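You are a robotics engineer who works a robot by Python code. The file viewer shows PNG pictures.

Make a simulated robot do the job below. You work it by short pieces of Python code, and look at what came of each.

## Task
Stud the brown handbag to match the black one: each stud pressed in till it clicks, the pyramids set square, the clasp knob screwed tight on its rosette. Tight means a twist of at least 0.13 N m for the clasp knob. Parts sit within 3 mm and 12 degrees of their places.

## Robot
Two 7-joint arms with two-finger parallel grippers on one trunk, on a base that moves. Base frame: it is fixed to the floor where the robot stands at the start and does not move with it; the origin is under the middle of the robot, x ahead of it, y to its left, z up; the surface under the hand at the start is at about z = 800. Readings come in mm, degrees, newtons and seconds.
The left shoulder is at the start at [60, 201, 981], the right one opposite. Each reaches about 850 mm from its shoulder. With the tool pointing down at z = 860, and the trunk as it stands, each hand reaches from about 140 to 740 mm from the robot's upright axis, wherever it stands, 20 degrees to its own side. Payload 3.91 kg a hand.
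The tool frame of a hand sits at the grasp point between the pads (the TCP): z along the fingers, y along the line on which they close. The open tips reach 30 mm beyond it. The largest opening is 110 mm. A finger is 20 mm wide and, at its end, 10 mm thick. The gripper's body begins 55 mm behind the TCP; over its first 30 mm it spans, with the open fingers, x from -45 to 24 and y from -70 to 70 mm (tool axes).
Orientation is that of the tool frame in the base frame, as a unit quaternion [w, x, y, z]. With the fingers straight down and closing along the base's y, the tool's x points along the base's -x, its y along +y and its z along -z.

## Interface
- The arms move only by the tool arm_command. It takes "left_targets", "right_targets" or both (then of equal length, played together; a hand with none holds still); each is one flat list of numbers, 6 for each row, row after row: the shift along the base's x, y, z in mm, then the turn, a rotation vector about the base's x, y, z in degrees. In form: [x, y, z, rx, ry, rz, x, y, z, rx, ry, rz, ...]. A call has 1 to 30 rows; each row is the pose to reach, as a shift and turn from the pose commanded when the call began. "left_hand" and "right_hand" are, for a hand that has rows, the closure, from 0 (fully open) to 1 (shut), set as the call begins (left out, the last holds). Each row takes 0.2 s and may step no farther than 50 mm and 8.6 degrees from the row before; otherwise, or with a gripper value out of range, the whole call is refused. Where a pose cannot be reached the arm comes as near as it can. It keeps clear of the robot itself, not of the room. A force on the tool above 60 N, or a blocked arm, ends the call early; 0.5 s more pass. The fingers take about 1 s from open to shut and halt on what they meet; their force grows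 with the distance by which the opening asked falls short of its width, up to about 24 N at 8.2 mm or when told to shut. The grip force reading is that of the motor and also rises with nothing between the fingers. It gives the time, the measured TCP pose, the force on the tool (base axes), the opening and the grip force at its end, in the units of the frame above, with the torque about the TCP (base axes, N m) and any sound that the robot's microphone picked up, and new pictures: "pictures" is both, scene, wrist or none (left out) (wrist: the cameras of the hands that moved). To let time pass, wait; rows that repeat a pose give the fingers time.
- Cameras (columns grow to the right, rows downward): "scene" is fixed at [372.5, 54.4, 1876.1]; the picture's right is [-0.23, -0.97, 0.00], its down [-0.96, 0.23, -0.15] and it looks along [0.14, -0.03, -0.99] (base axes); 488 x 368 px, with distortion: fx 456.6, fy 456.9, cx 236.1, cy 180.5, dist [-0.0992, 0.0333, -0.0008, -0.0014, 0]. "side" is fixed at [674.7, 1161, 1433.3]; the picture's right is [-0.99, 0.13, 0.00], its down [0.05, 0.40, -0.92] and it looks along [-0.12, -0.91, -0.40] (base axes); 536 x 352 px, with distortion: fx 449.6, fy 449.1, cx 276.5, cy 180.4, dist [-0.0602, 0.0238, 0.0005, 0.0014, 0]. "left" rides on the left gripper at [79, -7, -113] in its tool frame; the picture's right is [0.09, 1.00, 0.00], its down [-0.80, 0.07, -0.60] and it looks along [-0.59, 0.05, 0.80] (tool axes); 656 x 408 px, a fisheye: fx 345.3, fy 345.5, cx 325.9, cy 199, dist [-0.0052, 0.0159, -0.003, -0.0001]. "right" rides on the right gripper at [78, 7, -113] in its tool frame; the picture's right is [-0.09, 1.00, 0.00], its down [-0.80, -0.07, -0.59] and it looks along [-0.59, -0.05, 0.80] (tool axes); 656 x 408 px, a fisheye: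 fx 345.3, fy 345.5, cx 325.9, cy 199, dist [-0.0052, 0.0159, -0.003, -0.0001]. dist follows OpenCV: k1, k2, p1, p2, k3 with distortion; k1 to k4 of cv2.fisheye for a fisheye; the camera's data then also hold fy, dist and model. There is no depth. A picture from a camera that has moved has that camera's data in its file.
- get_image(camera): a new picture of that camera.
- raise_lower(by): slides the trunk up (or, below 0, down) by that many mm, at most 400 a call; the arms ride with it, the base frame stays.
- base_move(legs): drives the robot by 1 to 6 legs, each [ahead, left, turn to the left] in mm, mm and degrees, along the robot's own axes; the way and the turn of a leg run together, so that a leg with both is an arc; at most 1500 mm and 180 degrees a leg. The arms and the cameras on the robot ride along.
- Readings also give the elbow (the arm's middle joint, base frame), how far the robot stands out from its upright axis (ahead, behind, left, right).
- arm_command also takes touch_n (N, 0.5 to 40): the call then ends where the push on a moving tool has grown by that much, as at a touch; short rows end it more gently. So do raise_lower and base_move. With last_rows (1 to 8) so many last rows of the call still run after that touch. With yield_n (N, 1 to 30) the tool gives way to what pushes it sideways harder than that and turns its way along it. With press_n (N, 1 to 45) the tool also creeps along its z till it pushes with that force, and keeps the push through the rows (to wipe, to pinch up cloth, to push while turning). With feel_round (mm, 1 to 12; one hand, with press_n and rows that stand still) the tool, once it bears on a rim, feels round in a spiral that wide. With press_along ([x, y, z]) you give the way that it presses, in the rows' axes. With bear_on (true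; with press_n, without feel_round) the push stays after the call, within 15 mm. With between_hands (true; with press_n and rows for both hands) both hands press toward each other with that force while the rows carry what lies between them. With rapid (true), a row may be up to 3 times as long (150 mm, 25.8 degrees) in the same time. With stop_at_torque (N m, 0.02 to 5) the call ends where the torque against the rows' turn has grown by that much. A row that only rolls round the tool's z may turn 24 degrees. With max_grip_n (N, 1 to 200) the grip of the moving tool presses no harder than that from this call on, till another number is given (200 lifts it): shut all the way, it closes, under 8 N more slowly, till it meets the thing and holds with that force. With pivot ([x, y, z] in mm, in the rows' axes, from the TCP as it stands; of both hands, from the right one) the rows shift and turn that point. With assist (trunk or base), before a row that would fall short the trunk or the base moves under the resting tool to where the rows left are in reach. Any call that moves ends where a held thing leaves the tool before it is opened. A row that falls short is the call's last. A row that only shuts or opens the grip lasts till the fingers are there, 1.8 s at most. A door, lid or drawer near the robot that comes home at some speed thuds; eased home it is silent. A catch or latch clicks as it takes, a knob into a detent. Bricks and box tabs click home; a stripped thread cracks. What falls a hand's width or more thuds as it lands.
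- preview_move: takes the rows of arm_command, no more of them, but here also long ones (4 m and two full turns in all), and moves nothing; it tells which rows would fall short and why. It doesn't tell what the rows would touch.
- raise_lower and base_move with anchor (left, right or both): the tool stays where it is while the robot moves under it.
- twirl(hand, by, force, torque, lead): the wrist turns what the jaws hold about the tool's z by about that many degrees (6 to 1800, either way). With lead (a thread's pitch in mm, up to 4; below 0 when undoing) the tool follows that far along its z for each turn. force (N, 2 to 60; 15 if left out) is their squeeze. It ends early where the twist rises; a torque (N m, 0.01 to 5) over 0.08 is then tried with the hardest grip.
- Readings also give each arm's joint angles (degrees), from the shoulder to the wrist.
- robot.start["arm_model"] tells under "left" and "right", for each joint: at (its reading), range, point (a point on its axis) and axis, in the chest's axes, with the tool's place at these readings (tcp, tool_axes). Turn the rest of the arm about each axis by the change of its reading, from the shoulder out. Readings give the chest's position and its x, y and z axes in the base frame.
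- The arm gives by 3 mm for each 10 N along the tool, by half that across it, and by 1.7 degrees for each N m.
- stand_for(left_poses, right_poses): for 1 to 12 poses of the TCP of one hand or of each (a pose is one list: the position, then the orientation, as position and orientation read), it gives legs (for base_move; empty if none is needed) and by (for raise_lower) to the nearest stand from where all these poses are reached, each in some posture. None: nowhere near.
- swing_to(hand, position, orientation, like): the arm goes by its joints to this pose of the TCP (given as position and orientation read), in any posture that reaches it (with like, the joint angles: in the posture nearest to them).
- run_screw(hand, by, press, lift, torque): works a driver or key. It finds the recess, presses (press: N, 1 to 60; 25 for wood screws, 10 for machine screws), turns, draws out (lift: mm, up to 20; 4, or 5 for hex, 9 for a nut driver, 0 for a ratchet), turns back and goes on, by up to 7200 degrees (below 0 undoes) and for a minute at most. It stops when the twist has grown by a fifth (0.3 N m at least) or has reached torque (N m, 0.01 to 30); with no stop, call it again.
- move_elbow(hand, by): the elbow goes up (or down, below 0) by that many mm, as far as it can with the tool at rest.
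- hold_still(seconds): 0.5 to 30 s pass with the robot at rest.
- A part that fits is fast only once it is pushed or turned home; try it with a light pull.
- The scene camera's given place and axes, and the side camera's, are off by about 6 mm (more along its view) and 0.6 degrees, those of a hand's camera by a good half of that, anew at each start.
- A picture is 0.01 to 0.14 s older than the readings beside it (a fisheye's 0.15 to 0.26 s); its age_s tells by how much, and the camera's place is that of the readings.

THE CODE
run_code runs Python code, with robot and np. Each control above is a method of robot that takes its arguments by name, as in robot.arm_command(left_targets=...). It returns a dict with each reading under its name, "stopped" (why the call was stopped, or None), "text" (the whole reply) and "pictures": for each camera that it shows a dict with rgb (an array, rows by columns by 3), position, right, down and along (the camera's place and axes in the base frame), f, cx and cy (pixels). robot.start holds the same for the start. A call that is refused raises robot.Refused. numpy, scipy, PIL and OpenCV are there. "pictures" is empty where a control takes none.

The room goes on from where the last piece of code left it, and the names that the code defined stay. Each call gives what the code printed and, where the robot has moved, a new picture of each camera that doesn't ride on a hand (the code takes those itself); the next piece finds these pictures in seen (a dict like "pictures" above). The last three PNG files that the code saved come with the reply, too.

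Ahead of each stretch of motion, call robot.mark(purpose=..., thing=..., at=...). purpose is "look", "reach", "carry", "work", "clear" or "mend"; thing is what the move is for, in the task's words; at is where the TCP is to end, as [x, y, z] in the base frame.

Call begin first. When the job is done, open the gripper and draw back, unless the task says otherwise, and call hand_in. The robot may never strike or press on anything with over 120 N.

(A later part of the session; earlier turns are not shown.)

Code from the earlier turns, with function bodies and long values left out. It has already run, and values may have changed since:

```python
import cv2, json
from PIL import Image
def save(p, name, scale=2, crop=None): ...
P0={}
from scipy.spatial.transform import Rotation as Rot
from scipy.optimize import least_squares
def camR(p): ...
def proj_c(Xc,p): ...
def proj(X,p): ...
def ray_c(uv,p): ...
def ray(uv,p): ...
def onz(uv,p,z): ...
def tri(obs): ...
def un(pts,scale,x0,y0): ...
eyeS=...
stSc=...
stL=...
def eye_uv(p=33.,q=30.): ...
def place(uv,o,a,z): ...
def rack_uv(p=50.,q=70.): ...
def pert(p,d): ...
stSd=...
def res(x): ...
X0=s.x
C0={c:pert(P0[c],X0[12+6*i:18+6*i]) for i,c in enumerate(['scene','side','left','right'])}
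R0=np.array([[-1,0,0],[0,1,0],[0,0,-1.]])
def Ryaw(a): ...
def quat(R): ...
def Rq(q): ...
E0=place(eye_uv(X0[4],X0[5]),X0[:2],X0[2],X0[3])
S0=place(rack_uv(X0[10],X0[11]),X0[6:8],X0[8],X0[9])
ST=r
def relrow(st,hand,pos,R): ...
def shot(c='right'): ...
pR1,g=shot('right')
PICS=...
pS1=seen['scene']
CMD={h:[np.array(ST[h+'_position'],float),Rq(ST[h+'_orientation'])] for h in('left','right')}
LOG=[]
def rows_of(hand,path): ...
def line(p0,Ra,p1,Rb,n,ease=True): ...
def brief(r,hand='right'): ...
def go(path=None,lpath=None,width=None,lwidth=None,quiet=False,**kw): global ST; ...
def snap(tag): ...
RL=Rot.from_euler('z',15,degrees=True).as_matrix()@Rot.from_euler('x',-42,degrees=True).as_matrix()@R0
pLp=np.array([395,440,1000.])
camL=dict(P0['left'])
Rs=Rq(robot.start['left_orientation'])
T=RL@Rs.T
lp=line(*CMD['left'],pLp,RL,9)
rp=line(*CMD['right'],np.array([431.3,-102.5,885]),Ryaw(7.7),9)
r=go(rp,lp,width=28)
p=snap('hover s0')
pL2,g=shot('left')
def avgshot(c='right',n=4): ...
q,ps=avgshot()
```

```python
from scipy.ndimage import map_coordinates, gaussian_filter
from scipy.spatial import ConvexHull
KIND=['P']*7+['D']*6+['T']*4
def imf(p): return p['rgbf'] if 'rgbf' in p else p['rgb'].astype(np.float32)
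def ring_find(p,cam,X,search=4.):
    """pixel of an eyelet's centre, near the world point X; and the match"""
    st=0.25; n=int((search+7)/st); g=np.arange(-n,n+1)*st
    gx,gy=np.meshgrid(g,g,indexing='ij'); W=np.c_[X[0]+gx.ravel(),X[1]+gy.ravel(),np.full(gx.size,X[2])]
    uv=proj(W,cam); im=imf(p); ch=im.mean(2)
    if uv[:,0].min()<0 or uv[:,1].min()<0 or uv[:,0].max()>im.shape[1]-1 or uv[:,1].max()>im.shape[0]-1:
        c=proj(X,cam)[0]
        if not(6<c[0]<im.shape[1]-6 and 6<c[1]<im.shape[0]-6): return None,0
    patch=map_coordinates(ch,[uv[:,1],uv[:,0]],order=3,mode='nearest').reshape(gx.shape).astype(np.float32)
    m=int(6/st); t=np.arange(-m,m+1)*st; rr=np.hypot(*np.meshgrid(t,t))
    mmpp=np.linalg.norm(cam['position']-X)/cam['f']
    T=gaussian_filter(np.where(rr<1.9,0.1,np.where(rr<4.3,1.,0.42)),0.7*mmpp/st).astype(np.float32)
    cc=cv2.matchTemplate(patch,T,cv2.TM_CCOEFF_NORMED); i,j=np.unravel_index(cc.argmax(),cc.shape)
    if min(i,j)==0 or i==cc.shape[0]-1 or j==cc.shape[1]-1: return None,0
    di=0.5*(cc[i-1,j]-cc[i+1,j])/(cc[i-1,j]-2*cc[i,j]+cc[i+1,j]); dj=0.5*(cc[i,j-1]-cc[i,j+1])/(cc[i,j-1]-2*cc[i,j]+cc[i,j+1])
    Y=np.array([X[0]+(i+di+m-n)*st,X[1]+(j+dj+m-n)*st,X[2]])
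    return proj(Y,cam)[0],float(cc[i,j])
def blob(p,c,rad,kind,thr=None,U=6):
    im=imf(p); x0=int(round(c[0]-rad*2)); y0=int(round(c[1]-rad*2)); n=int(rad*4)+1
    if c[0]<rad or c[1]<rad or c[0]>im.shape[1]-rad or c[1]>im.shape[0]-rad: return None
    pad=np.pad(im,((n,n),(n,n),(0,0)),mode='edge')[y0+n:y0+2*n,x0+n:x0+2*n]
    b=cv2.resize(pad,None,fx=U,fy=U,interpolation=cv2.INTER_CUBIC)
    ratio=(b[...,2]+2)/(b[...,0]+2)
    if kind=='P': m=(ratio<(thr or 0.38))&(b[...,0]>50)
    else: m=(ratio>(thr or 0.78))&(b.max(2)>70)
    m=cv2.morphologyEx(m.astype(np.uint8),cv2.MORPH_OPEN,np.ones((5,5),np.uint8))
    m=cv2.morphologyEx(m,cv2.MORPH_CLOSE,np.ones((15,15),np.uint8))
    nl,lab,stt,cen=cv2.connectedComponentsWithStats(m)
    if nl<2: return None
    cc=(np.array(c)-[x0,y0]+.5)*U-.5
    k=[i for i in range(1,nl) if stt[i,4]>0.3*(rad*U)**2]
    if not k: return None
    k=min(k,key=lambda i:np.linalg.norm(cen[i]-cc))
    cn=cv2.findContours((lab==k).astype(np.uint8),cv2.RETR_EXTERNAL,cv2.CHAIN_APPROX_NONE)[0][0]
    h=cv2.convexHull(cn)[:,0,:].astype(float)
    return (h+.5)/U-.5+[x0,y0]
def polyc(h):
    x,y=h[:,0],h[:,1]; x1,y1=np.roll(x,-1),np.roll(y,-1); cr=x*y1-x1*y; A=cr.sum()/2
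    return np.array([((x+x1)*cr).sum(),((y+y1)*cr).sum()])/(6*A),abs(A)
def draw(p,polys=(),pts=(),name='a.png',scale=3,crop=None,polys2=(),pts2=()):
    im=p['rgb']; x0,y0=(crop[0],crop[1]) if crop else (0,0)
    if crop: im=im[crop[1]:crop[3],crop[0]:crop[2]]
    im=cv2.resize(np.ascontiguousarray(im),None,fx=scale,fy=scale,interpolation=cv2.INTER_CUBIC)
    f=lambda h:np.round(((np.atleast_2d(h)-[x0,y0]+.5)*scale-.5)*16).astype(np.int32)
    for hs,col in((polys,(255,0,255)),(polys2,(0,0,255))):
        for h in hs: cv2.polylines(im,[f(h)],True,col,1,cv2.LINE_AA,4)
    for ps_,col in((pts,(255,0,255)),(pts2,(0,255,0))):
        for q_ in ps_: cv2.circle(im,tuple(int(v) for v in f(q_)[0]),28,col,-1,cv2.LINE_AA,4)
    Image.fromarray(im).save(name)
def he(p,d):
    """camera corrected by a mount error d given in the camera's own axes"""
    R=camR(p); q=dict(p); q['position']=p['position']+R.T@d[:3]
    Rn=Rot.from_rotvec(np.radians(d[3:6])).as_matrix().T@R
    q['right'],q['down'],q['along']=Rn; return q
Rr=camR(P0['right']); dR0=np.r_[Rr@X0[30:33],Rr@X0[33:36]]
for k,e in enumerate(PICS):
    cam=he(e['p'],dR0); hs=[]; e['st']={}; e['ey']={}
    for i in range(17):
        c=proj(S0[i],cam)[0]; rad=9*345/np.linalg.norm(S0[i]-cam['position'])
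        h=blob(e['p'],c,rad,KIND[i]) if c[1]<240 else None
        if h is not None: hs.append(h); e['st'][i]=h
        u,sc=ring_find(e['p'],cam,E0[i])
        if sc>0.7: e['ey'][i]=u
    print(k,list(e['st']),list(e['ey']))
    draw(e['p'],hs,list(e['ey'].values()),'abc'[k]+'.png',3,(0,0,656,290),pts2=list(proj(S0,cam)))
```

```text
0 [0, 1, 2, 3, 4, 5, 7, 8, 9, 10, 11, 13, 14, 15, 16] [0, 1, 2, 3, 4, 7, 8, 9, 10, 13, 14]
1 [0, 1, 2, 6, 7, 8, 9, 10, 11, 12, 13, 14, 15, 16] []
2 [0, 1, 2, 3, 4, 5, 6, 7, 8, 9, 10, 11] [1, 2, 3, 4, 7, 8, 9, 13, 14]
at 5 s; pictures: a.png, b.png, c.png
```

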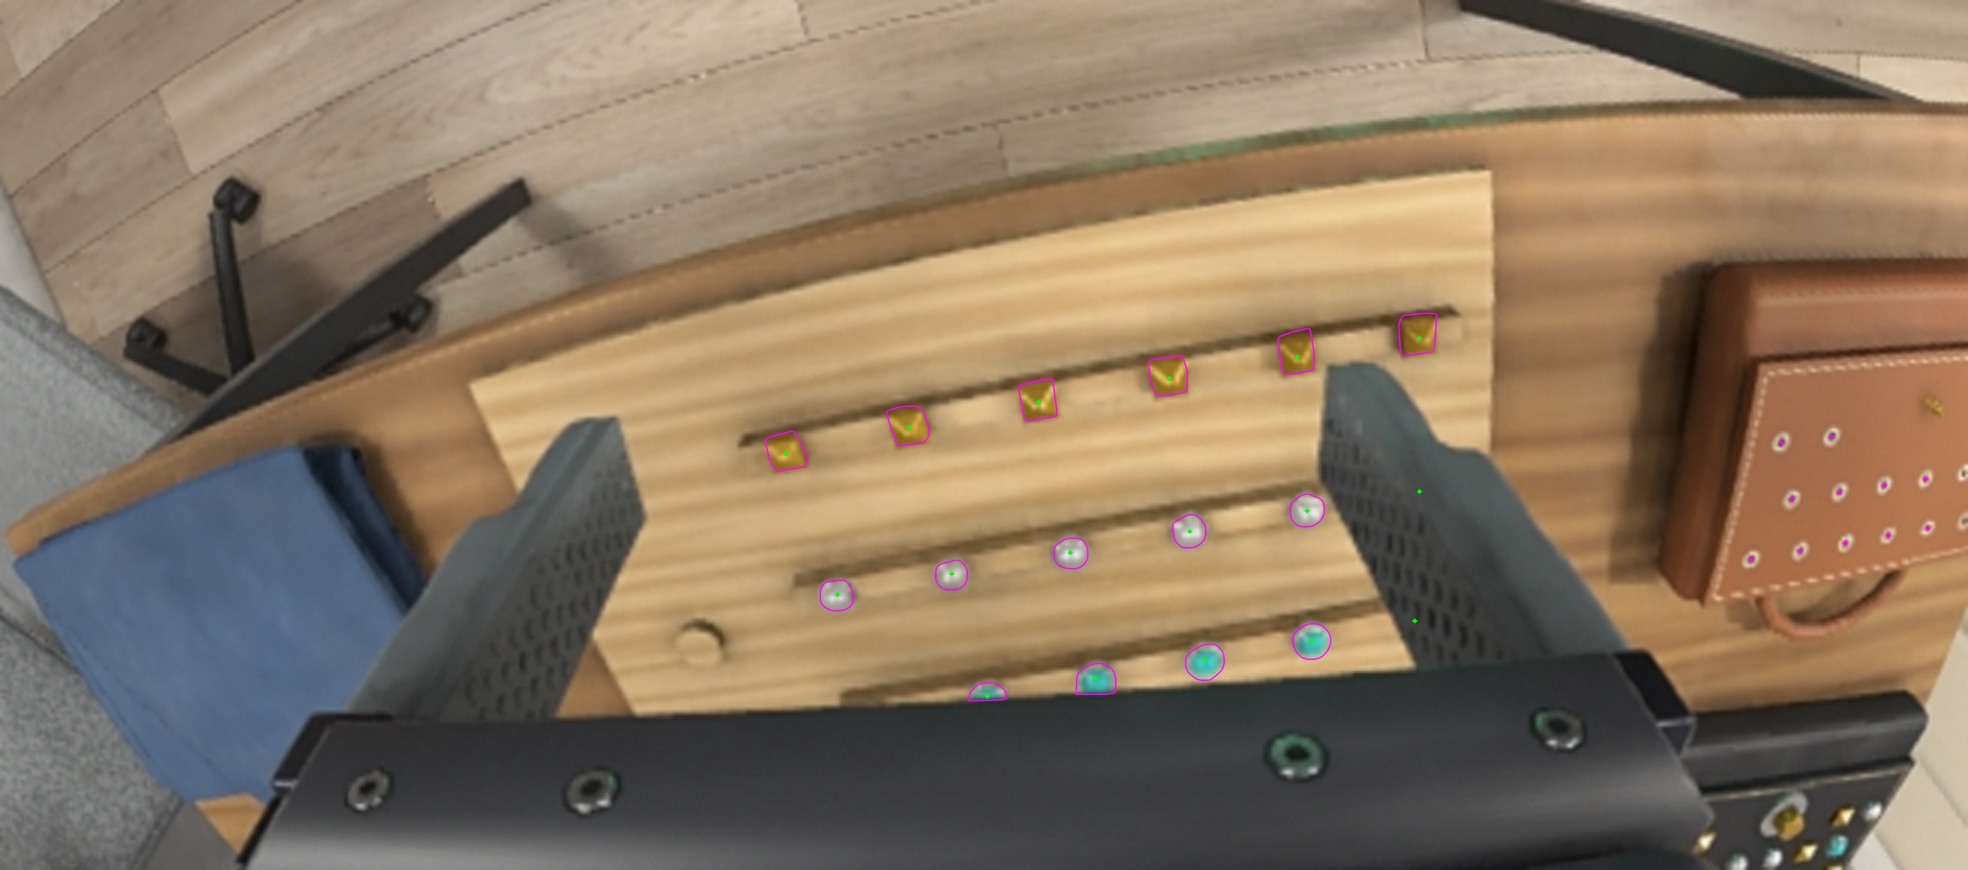

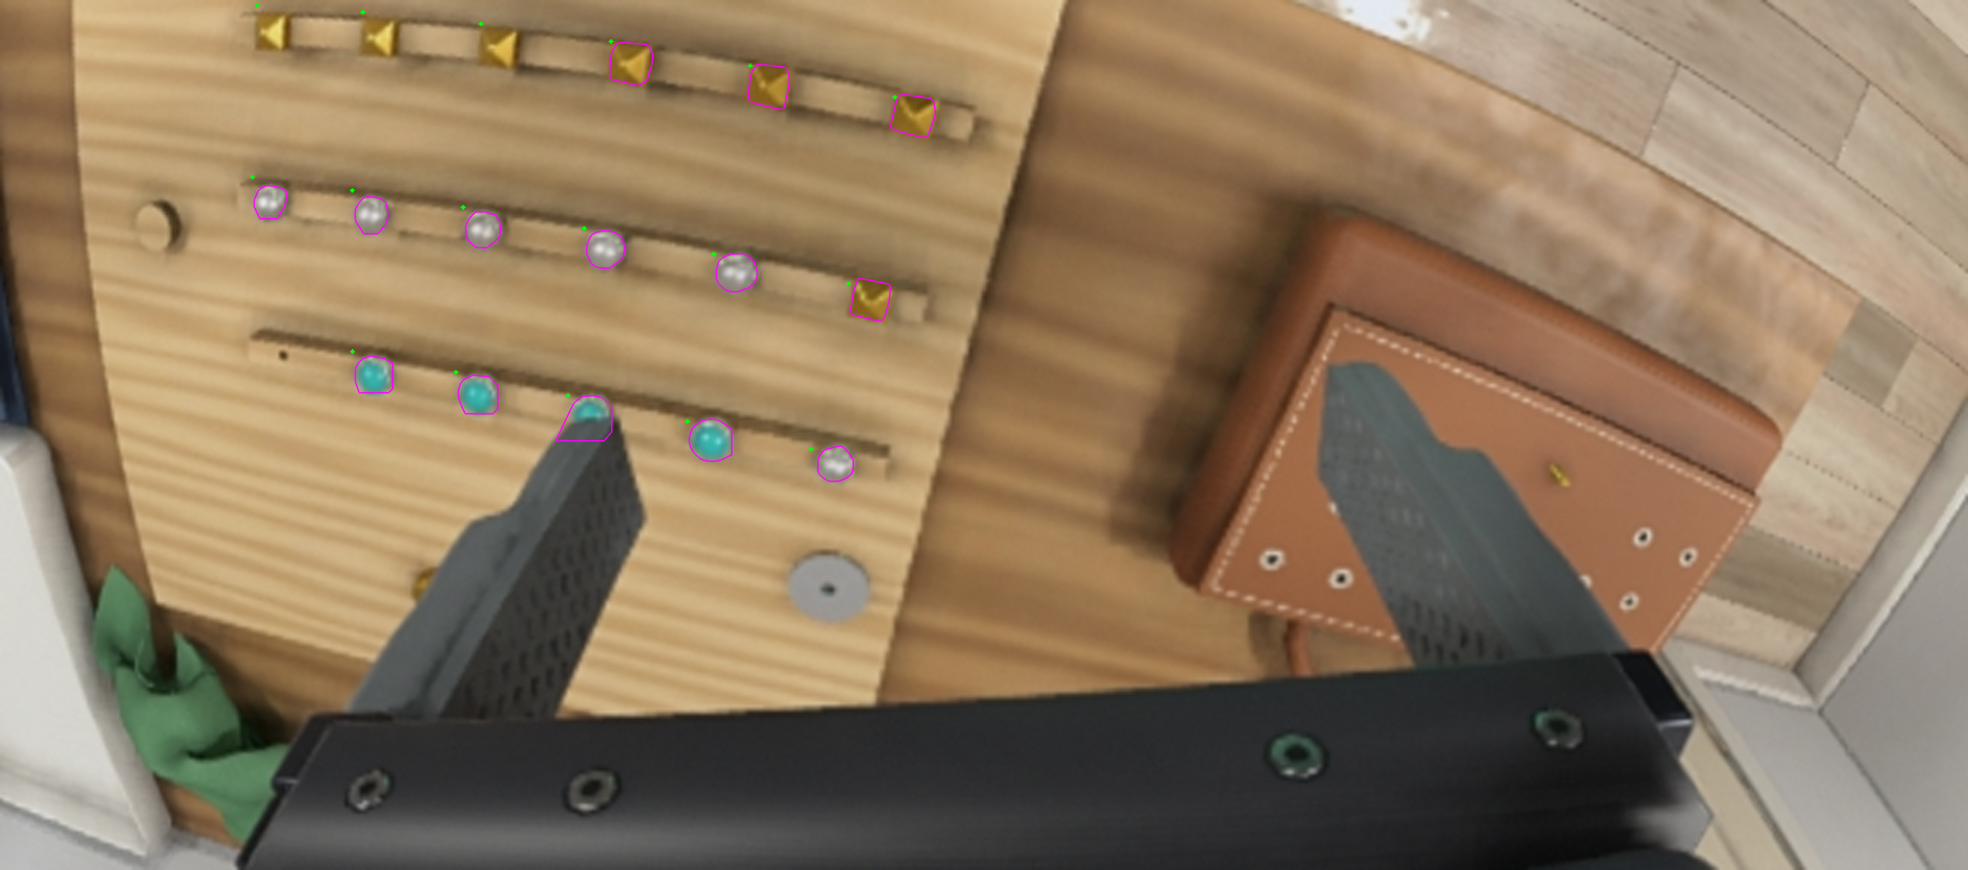

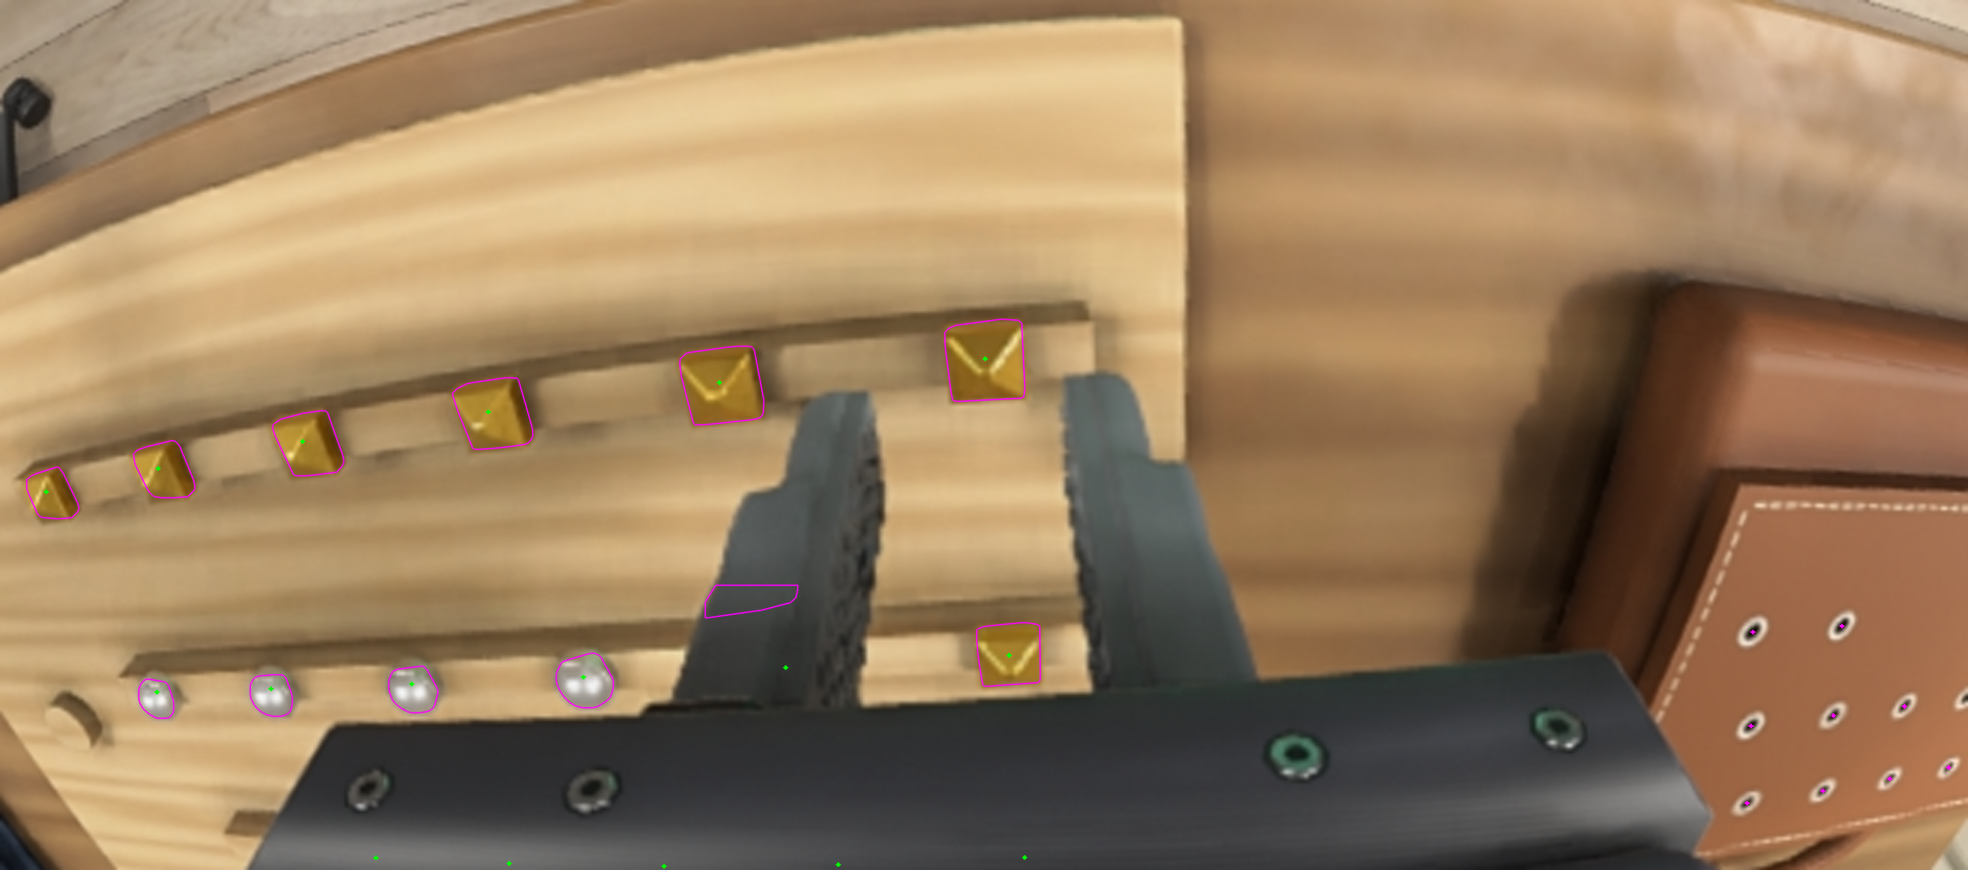

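```python
def shift(a,b):
    a=a.astype(np.float32).mean(2)[20:200,40:600]; b=b.astype(np.float32).mean(2)[20:200,40:600]
    return np.round(cv2.phaseCorrelate(a,b,cv2.createHanningWindow(a.shape[::-1],cv2.CV_32F))[0],2), round(float(b.mean()/a.mean()),3)
print(shift(ps[0]['rgb'],p['rgb']),[shift(ps[0]['rgb'],a['rgb']) for a in ps],p['position'],[a['age_s'] for a in ps])
q2,ps2=avgshot(n=6); print([shift(ps[0]['rgb'],a['rgb']) for a in ps2], ps2[0]['position'])
Image.fromarray(np.vstack([ps[0]['rgb'],ps[1]['rgb']])).save('a.png')
im=np.hstack([P0['right']['rgb'][110:250,150:240],P0['right']['rgb'][110:250,420:510]])
save(im,'b.png',8)
im=(np.clip(q2['rgbf']/255,0,1)**0.6*255).astype(np.uint8); save(im,'c.png',8,(230,105,420,245))
```

```text
(array([0.  , 0.02]), 0.968) [(array([0., 0.]), 1.0), (array([ 0.01, -0.01]), 0.923), (array([-0.01,  0.  ]), 0.995), (array([0.  , 0.01]), 1.004)] [ 354.2 -108.   999.1] [0.223, 0.223, 0.223, 0.223]
[(array([ 0.  , -0.01]), 1.045), (array([0.01, 0.01]), 0.986), (array([-0.  ,  0.01]), 0.976), (array([-0.01,  0.01]), 1.095), (array([0.01, 0.02]), 1.041), (array([-0.  ,  0.02]), 0.921)] [ 354.2 -108.   999.1]
at 5 s; pictures: a.png, b.png, c.png
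```

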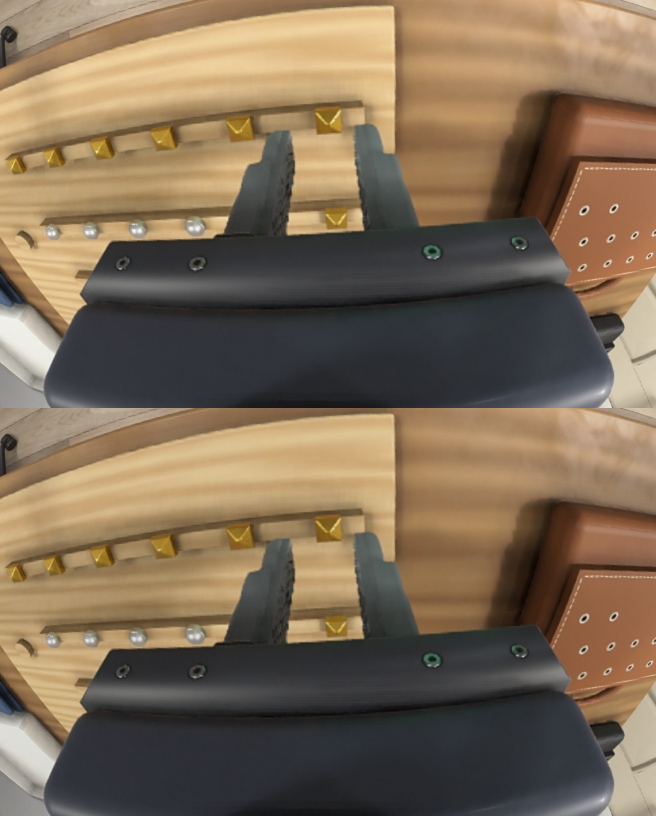

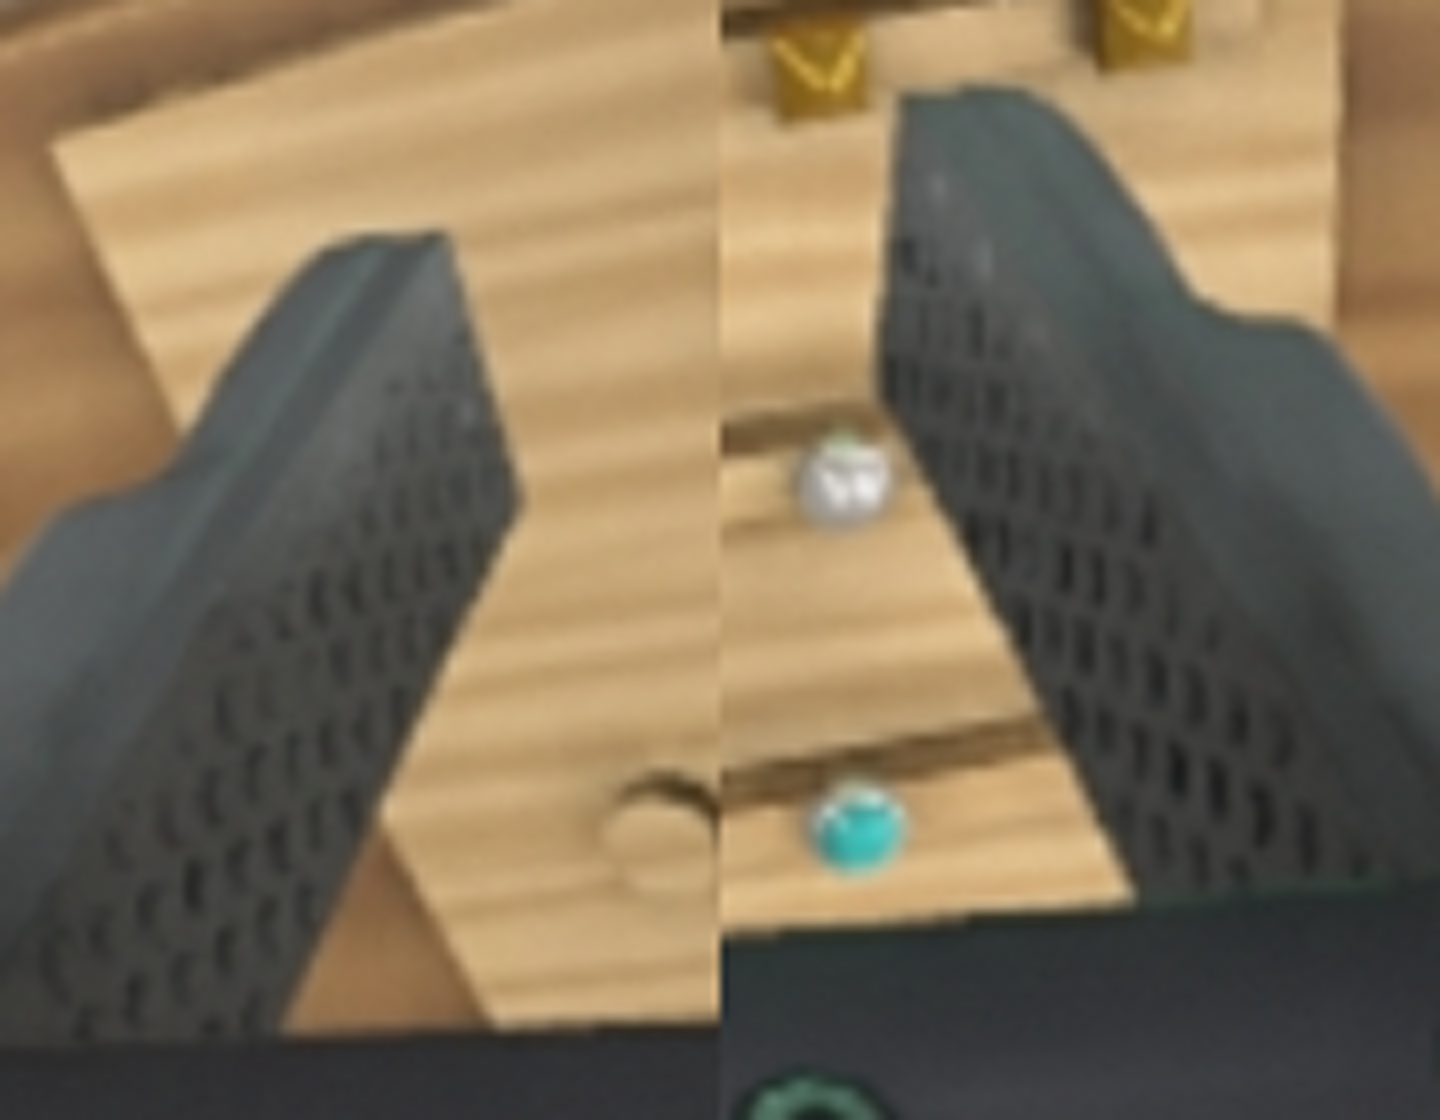

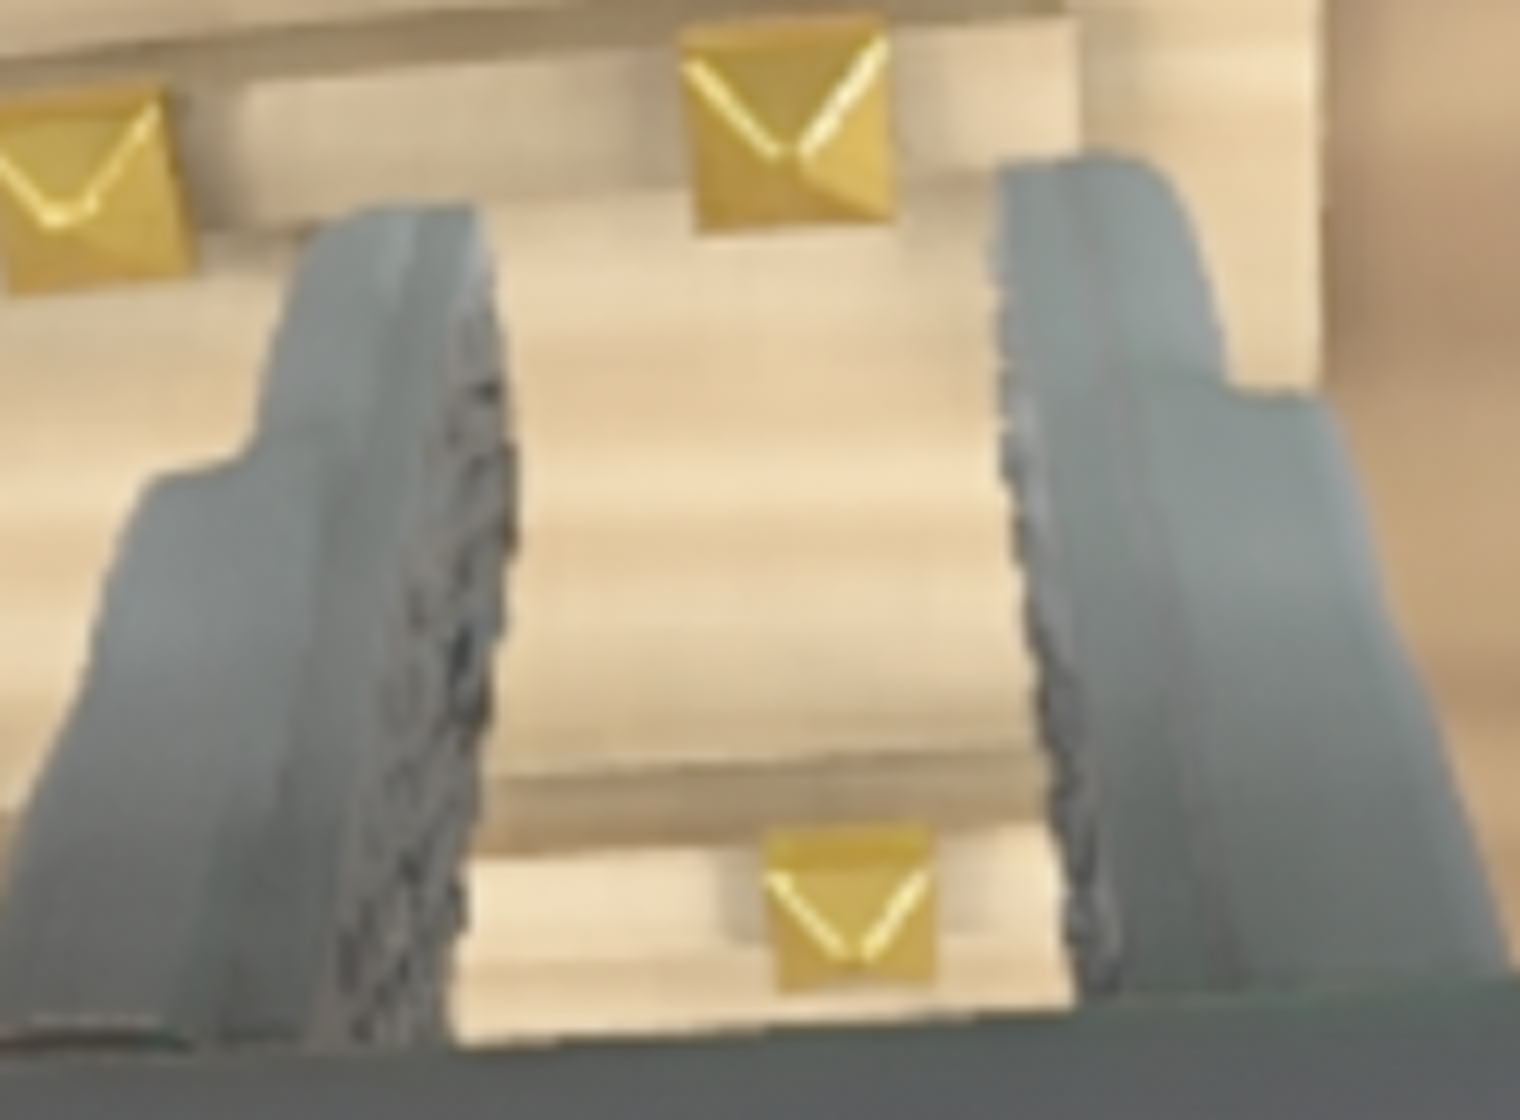

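```python
PICS[2]['p']=q2
def nominal():
    t=np.mean([e['R'].T@(e['p']['position']-e['pos']) for e in PICS],0)
    M=np.mean([camR(e['p'])@e['R'] for e in PICS],0); u,s_,vt=np.linalg.svd(M)
    t=np.clip(t,[77.5,6.5,-113.5],[78.5,7.5,-112.5])
    return t,u@vt
def toolcam(d):
    t,M=nominal(); q=dict(P0['right']); q['position']=t; q['right'],q['down'],q['along']=M
    return he(q,d)
FT=[(un([(447,231)],8,150,110)[0],(1,-55.1)),(un([(524,499)],8,150,110)[0],(-1,-55.1)),(un([(179,96)],8,420,110)[0],(1,55.1)),(un([(157,388)],8,420,110)[0],(-1,55.1)),
    (un([(479,205)],8,230,105)[0],(1,-13.85)),(un([(521,520)],8,230,105)[0],(-1,-13.85)),(un([(1000,167)],8,230,105)[0],(1,13.85)),(un([(1002,470)],8,230,105)[0],(-1,13.85))]
ang=np.linspace(0,2*np.pi,32,endpoint=False)
def shape(kind,sp):
    if kind=='P':
        a,h1,h2=sp[:3]; sq=np.array([(-1,-1),(-1,1),(1,1),(1,-1)],float)
        return np.vstack([np.c_[sq*a,np.zeros(4)],np.c_[sq*a,np.full(4,h1)],np.c_[sq*0.8,np.full(4,h2)]])
    r_,h1,h2=sp[3:6] if kind=='D' else sp[6:9]
    V=[np.c_[r_*np.cos(ang),r_*np.sin(ang),0*ang]]
    for ph in np.radians([0,20,40,60,80]):
        rr=r_*np.cos(ph)*(1 if (kind=='D' or ph==0) else .85); V.append(np.c_[rr*np.cos(ang),rr*np.sin(ang),0*ang+h1+(h2-h1)*np.sin(ph)])
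    return np.vstack(V)
def Rz(a): return Rot.from_euler('z',a,degrees=True).as_matrix()
def sil(V,cam):
    uv=proj(V,cam); return uv[ConvexHull(uv).vertices]
PC={0:un([(679,32),(885,15),(683,58),(890,36),(897,220),(697,237),(792,163)],8,230,105),6:un([(766,830),(931,823),(767,874),(933,867),(937,985),(778,994),(854,968)],8,230,105)}
for i in(15,16): PICS[0]['st'].pop(i,None)
PICS[2]['st'].pop(7,None); PICS[1]['st']={}; PICS[1]['ey']={}
# left, scene and side eyelet centres
camLs=he(P0['left'],np.r_[camR(P0['left'])@X0[24:27],camR(P0['left'])@X0[27:30]])
eyeL=np.array([ring_find(P0['left'],camLs,E0[i])[0] for i in range(17)])
eyeSc2=np.array([ring_find(pS1,C0['scene'],E0[i])[0] for i in range(17)])
def res2(x,full=False):
    bag=x[0:6]; rk=x[6:12]; d=x[12:18]; sp=x[18:27]; ft=x[27:29]
    E=place(eye_uv(bag[4],bag[5]),bag[:2],bag[2],bag[3]); S=place(rack_uv(rk[4],rk[5]),rk[:2],rk[2],rk[3])
    r={}
    tc=toolcam(d)
    r['ft']=np.array([(proj([sx*ft[0],y,ft[1]],tc)[0]-u)/(.4 if sx>0 or abs(y)>50 else np.array([.4,2])) for u,(sx,y) in FT]).ravel()
    r['prior']=np.r_[d/[2,2,3,.3,.3,.3],(ft-[10,30])/[.5,.3],(sp-[7,4,9,6.5,3,8,7.5,4,7])/[1,1.5,2,1,1,1.5,1,1,1.5]]
    o=[pert(P0[c],x[29+6*i:35+6*i]) for i,c in enumerate(['scene','side','left'])]
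    r['oth']=np.r_[((proj(E,o[0])-eyeSc2)/.2).ravel(),((proj(E,o[1])-eyeS)/.4).ravel(),((proj(E,o[2])-eyeL)/.15).ravel(),
       ((proj(S+[0,0,4],o[0])-stSc)/.5).ravel(),((proj(S+[0,0,4],o[1])-stSd)/.6).ravel(),((proj(S+[0,0,4],o[2])-stL)/.7).ravel(),x[29:47]/np.array([4,4,6,.4,.4,.4]*2+[2,2,3,.25,.25,.25])]
    for k,e in enumerate(PICS):
        dk=x[47+6*k:53+6*k]; cam=he(pert(e['p'],dk),d); rr=[dk/np.array([PS]*3+[PS*.1]*3)]
        for i,u in e['ey'].items(): rr.append((proj(E[i],cam)[0]-u)/.2)
        for i,h in e['st'].items():
            c,A=polyc(h); cm,Am=polyc(sil(shape(KIND[i],sp)@Rz(rk[2]).T+S[i],cam))
            rr.append(np.r_[(cm-c)/.4,(np.sqrt(Am)-np.sqrt(A))/.7])
        if k==2:
            for i,u in PC.items():
                V=shape('P',sp); V=np.vstack([V[[0,1,4,5,6,7]],[0,0,sp[2]]])@Rz(rk[2]).T+S[i]; rr.append(((proj(V,cam)-u)/.4).ravel())
        r[k]=np.concatenate(rr)
    return r if full else np.concatenate(list(r.values()))
for PS in(0.1,0.7):
    x1=np.r_[X0[:6],X0[6:9],818,50,70,dR0,7,4,9,6.5,3,8,7.5,4,7,10,30,X0[12:30],np.zeros(6*len(PICS))]
    s=least_squares(res2,x1,loss='soft_l1',f_scale=1.5); X1=s.x; sd=np.sqrt(np.diag(np.linalg.inv(s.jac.T@s.jac)))
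    print(PS,s.cost,len(s.fun),{k:round(float(np.sqrt((v**2).mean())),2) for k,v in res2(X1,True).items()})
    print('bag',X1[:6],sd[:6]);print('rack',X1[6:12],sd[6:12]);print('he',X1[12:18],sd[12:18]);print('shape',X1[18:29],sd[18:29]); print(X1[47:].reshape(-1,6))
```

```text
0.1 93.17003167423456 413 {'ft': 1.94, 'prior': 1.13, 'oth': 0.45, 0: 0.93, 1: 0.0, 2: 0.86}
bag [494.8  185.74   5.52 841.38  33.11  32.12] [0.56 0.7  0.1  0.58 0.09 0.08]
rack [ 434.48 -101.16    7.75  818.35   50.15   70.28] [0.28 0.17 0.1  0.58 0.07 0.16]
he [ 1.33  1.6   4.22 -0.19 -0.08 -0.44] [0.17 0.3  0.4  0.08 0.05 0.08]
shape [ 6.79  4.54  9.27  5.81  3.18 12.46  8.05  6.31  7.    9.57 30.  ] [0.06 0.33 0.47 0.23 0.99 0.88 0.49 1.29 1.5  0.13 0.3 ]
[[ 0.04 -0.01 -0.03 -0.01 -0.    0.01]
 [ 0.   -0.    0.   -0.   -0.    0.  ]
 [-0.04  0.    0.02  0.01  0.   -0.01]]
0.7 82.0049295981454 413 {'ft': 1.92, 'prior': 1.05, 'oth': 0.41, 0: 0.78, 1: 0.0, 2: 0.84}
bag [492.94 183.99   5.56 842.7   32.93  31.91] [1.09 1.17 0.11 1.07 0.11 0.11]
rack [ 433.28 -101.4     7.81  819.4    49.88   69.87] [0.9  0.59 0.11 1.18 0.17 0.25]
he [ 0.96  2.4   4.31  0.09  0.05 -0.49] [0.3  0.43 0.41 0.14 0.1  0.09]
shape [ 6.77  4.44  9.18  5.88  3.65 11.42  8.01  6.22  7.    9.54 30.  ] [0.07 0.33 0.45 0.23 1.09 0.96 0.48 1.29 1.5  0.12 0.3 ]
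[[ 1.28  0.03 -0.49 -0.03 -0.    0.04]
 [-0.   -0.   -0.   -0.   -0.    0.  ]
 [-0.78 -0.24  0.48  0.04  0.02 -0.07]]
at 5 s; pictures: none, as the robot has not moved
```

```python
def fit_ft(d0):
    def f(x):
        tc=toolcam(x[:6])
        return np.r_[np.array([(proj([sx*x[6],y+np.sign(y)*x[8],30],tc)[0]-u)/(.4 if sx>0 or abs(y)>50 else np.array([.4,2])) for u,(sx,y) in FT]).ravel(),x[:6]/[2,2,3,.3,.3,.3]]
    s=least_squares(f,np.r_[d0,10,0,0]); print(s.x,s.fun[:16]*.4, np.sqrt(np.diag(np.linalg.pinv(s.jac.T@s.jac))))
    return s.x
xf=fit_ft(X1[12:18])
print(res2(X1,True)['ft']*.4)
print(res2(X1,True)[2])
```

```text
[ 1.3   2.13  1.58 -0.16 -0.03 -0.56  9.68  0.    0.85] [-0.06  0.06 -0.18  0.47  0.2   0.28 -0.52 -0.28  0.1  -0.22  0.12 -0.71 -0.47 -0.06  0.78 -0.25] [0.67 0.76 0.55 0.27 0.22 0.1  0.1  0.   0.13]
[-0.12  0.19 -0.24  0.76  0.41  0.12 -0.27 -0.3   1.58 -0.33  1.53 -0.69 -1.68 -0.04 -0.33 -0.22]
[-1.11 -0.34  0.69  0.61  0.24 -0.99 -0.13  0.68  0.18  0.01  0.41 -0.03  0.59 -0.19  0.12 -0.03 -0.42  0.51 -0.22  0.27 -0.42 -0.02 -0.32  0.03  0.41  0.76
 -0.48  0.56 -0.08  0.12 -0.45  0.57  0.84 -1.05 -0.01  0.86 -1.24  0.14  0.86 -1.6  -0.39  1.01  0.5   1.48  0.24  0.61  0.97 -0.33  0.55  0.03  0.96  0.74
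 -0.23  1.29  1.33 -0.42  1.95  1.69 -0.88 -1.    0.03 -0.15 -1.57 -1.84  0.82 -0.4  -0.19  1.15 -1.3  -0.25  0.7  -0.22  1.22 -0.14  0.2  -0.57 -1.93  0.01
 -2.98  0.87 -0.29  0.01 -0.05  0.44 -1.  ]
at 5 s; pictures: none, as the robot has not moved
```

```python
NG=48
def res3(x,full=False):
    bag=x[0:6]; rk=x[6:12]; d=x[12:18]; sp=x[18:27]; ft=x[27:29]; gap=x[47]
    E=place(eye_uv(bag[4],bag[5]),bag[:2],bag[2],bag[3]); S=place(rack_uv(rk[4],rk[5]),rk[:2],rk[2],rk[3])
    r={}
    tc=toolcam(d)
    r['ft']=np.array([(proj([sx*ft[0],y+np.sign(y)*gap,ft[1]],tc)[0]-u)/(.4 if sx>0 or abs(y)>50 else np.array([.4,2])) for u,(sx,y) in FT]).ravel()
    r['prior']=np.r_[d/[2,2,3,.3,.3,.3],(ft-[10,30])/[.5,.3],(sp-[7,4,9,6.5,3,8,7.5,4,7])/[1,1.5,2,1,1,1.5,1,1,1.5],gap/1.]
    o=[pert(P0[c],x[29+6*i:35+6*i]) for i,c in enumerate(['scene','side','left'])]
    r['oth']=np.r_[((proj(E,o[0])-eyeSc2)/.2).ravel(),((proj(E,o[1])-eyeS)/.4).ravel(),((proj(E,o[2])-eyeL)/.15).ravel(),
       ((proj(S+[0,0,4],o[0])-stSc)/.5).ravel(),((proj(S+[0,0,4],o[1])-stSd)/.6).ravel(),((proj(S+[0,0,4],o[2])-stL)/.7).ravel(),x[29:47]/np.array([4,4,6,.4,.4,.4]*2+[2,2,3,.25,.25,.25])]
    for k,e in enumerate(PICS):
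        dk=x[NG+6*k:NG+6+6*k]; cam=he(pert(e['p'],dk),d); rr=[dk/np.array([PS]*3+[PS*.1]*3)]
        for i,u in e.get('ey',{}).items(): rr.append((proj(E[i],cam)[0]-u)/.2)
        for i,h in e.get('st',{}).items():
            c,A=polyc(h); cm,Am=polyc(sil(shape(KIND[i],sp)@Rz(rk[2]).T+S[i],cam))
            rr.append(np.r_[(cm-c)/.4,(np.sqrt(Am)-np.sqrt(A))/1.])
        if k==2:
            for i,u in PC.items():
                V=shape('P',sp); V=np.vstack([V[[0,1,4,5,6,7]],[0,0,sp[2]]])@Rz(rk[2]).T+S[i]; rr.append(((proj(V,cam)-u)/.4).ravel())
        r[k]=np.concatenate(rr)
    return r if full else np.concatenate(list(r.values()))
XB=np.r_[X1[:47],0.8,X1[47:]]
def BA(show=True):
    global XB,E,S,HE,SP,TC
    x=np.r_[XB,np.zeros(NG+6*len(PICS)-len(XB))]
    s=least_squares(res3,x,loss='soft_l1',f_scale=1.5,max_nfev=15); XB=s.x; sd=np.sqrt(np.diag(np.linalg.inv(s.jac.T@s.jac)))
    E=place(eye_uv(XB[4],XB[5]),XB[:2],XB[2],XB[3]); S=place(rack_uv(XB[10],XB[11]),XB[6:8],XB[8],XB[9]); HE=XB[12:18].copy(); SP=XB[18:27].copy(); TC=toolcam(HE)
    if show:
        print(PS,s.cost,len(s.fun),{k:round(float(np.sqrt((v**2).mean())),2) for k,v in res3(XB,True).items()})
        print('bag',XB[:6],sd[:6]);print('rack',XB[6:12],sd[6:12]);print('he',XB[12:18],sd[12:18]);print('shape',XB[18:29],XB[47],sd[18:29]); print(XB[NG:].reshape(-1,6))
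def toolpose(cam):
    """tool pose in the base frame from a corrected camera"""
    R=camR(cam).T@camR(TC); return cam['position']-R@TC['position'],R
for PS in(0.1,0.6):
    BA(); cam=he(pert(PICS[2]['p'],XB[NG+12:NG+18]),HE); tp,tR=toolpose(cam)
    print('tool',tp,np.degrees(Rot.from_matrix(tR@Ryaw(0).T).as_rotvec()),'stud - tool',S[0]-tp)
```

```text
0.1 80.44469245743724 414 {'ft': 1.04, 'prior': 1.14, 'oth': 0.45, 0: 0.95, 1: 0.0, 2: 0.82}
bag [493.37 184.83   5.53 843.69  33.    32.02] [0.61 0.68 0.1  0.75 0.09 0.08]
rack [ 433.31 -101.2     7.75  820.39   50.11   70.18] [0.38 0.16 0.09 0.77 0.07 0.15]
he [ 1.5   1.94  1.98 -0.18 -0.12 -0.45] [0.16 0.32 0.67 0.08 0.05 0.08]
shape [ 6.79  4.73  9.42  5.72  3.13 12.93  7.95  6.35  7.    9.7  30.1 ] 0.779696659877137 [0.07 0.34 0.47 0.27 0.99 0.87 0.59 1.33 1.5  0.13 0.31]
[[ 0.04  0.   -0.04 -0.01 -0.    0.01]
 [ 0.   -0.   -0.    0.   -0.    0.  ]
 [-0.04 -0.01  0.03  0.01  0.   -0.01]]
tool [ 432.19 -103.74  886.32] [ 0.07 -0.01  7.91] stud - tool [  1.12   2.54 -65.93]
0.6 69.36832834798246 414 {'ft': 0.99, 'prior': 1.06, 'oth': 0.42, 0: 0.77, 1: 0.0, 2: 0.79}
bag [491.89 184.02   5.55 844.83  32.92  31.91] [1.04 1.12 0.11 1.08 0.11 0.11]
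rack [ 432.18 -101.35    7.81  821.48   49.9    69.88] [0.84 0.52 0.11 1.17 0.16 0.24]
he [ 1.11  2.7   1.7   0.06  0.02 -0.49] [0.28 0.43 0.66 0.13 0.09 0.08]
shape [ 6.77  4.6   9.31  5.8   3.5  11.97  7.9   6.39  7.    9.7  30.04] 0.854857384674211 [0.07 0.34 0.45 0.27 1.05 0.94 0.58 1.33 1.5  0.13 0.3 ]
[[ 1.17  0.02 -0.49 -0.03 -0.    0.04]
 [ 0.    0.   -0.    0.   -0.    0.  ]
 [-0.67 -0.19  0.34  0.04  0.02 -0.07]]
tool [ 431.54 -103.92  886.61] [0.11 0.   7.85] stud - tool [  0.64   2.56 -65.13]
at 5 s; pictures: none, as the robot has not moved
```

```python
import time
def snap(tag,n=3):
    time.sleep(0.3)
    p,_=avgshot('right',n)
    e=dict(p=p,pos=np.array(ST['right_position']),R=Rq(ST['right_orientation']),tag=tag,cmd=[CMD['right'][0].copy(),CMD['right'][1].copy()],w=ST['right_width'],F=ST['right_wrist_force'])
    PICS.append(e); return e
c=CMD['right'][0]+[0.9,2.55,0]; Rg=Ryaw(7.6)
path=[(c+[0,0,-z],Rg) for z in [5,10,15,20,25,29,31.5,33,33.7,34.4,35.1,35.8,36.5,37.2,37.9,38.6]]
r=go(path,touch_n=2)
e=snap('touch s0'); print(e['p']['position']-PICS[2]['p']['position'])
save(e['p'],'a.png',8,(240,90,410,220))
```

```text
t 7.7 pos [432.2, -101.2, 852.3] cmd [432.2  -99.95 846.4 ] dR [0.11 0.01 0.31] F [0.2, -0.2, 1.2] T [0.0, -0.02, 0.01] w 27.7 g 0.1 stop stopped in row 13 (right hand): the force on the tool changed by as much as was asked; the commanded pose now lies on the row's line, as far along as the tool got ["right joints allow a turn about the tool's z of: [230.0, -210.0]", "stopped in row 13 (right hand): the force on the tool changed by as much as was asked; the commanded pose now lies on the row's line, as far along as the tool got"]
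[ -0.4   2.7 -33.8]
at 8 s; pictures: scene, side, a.png
```

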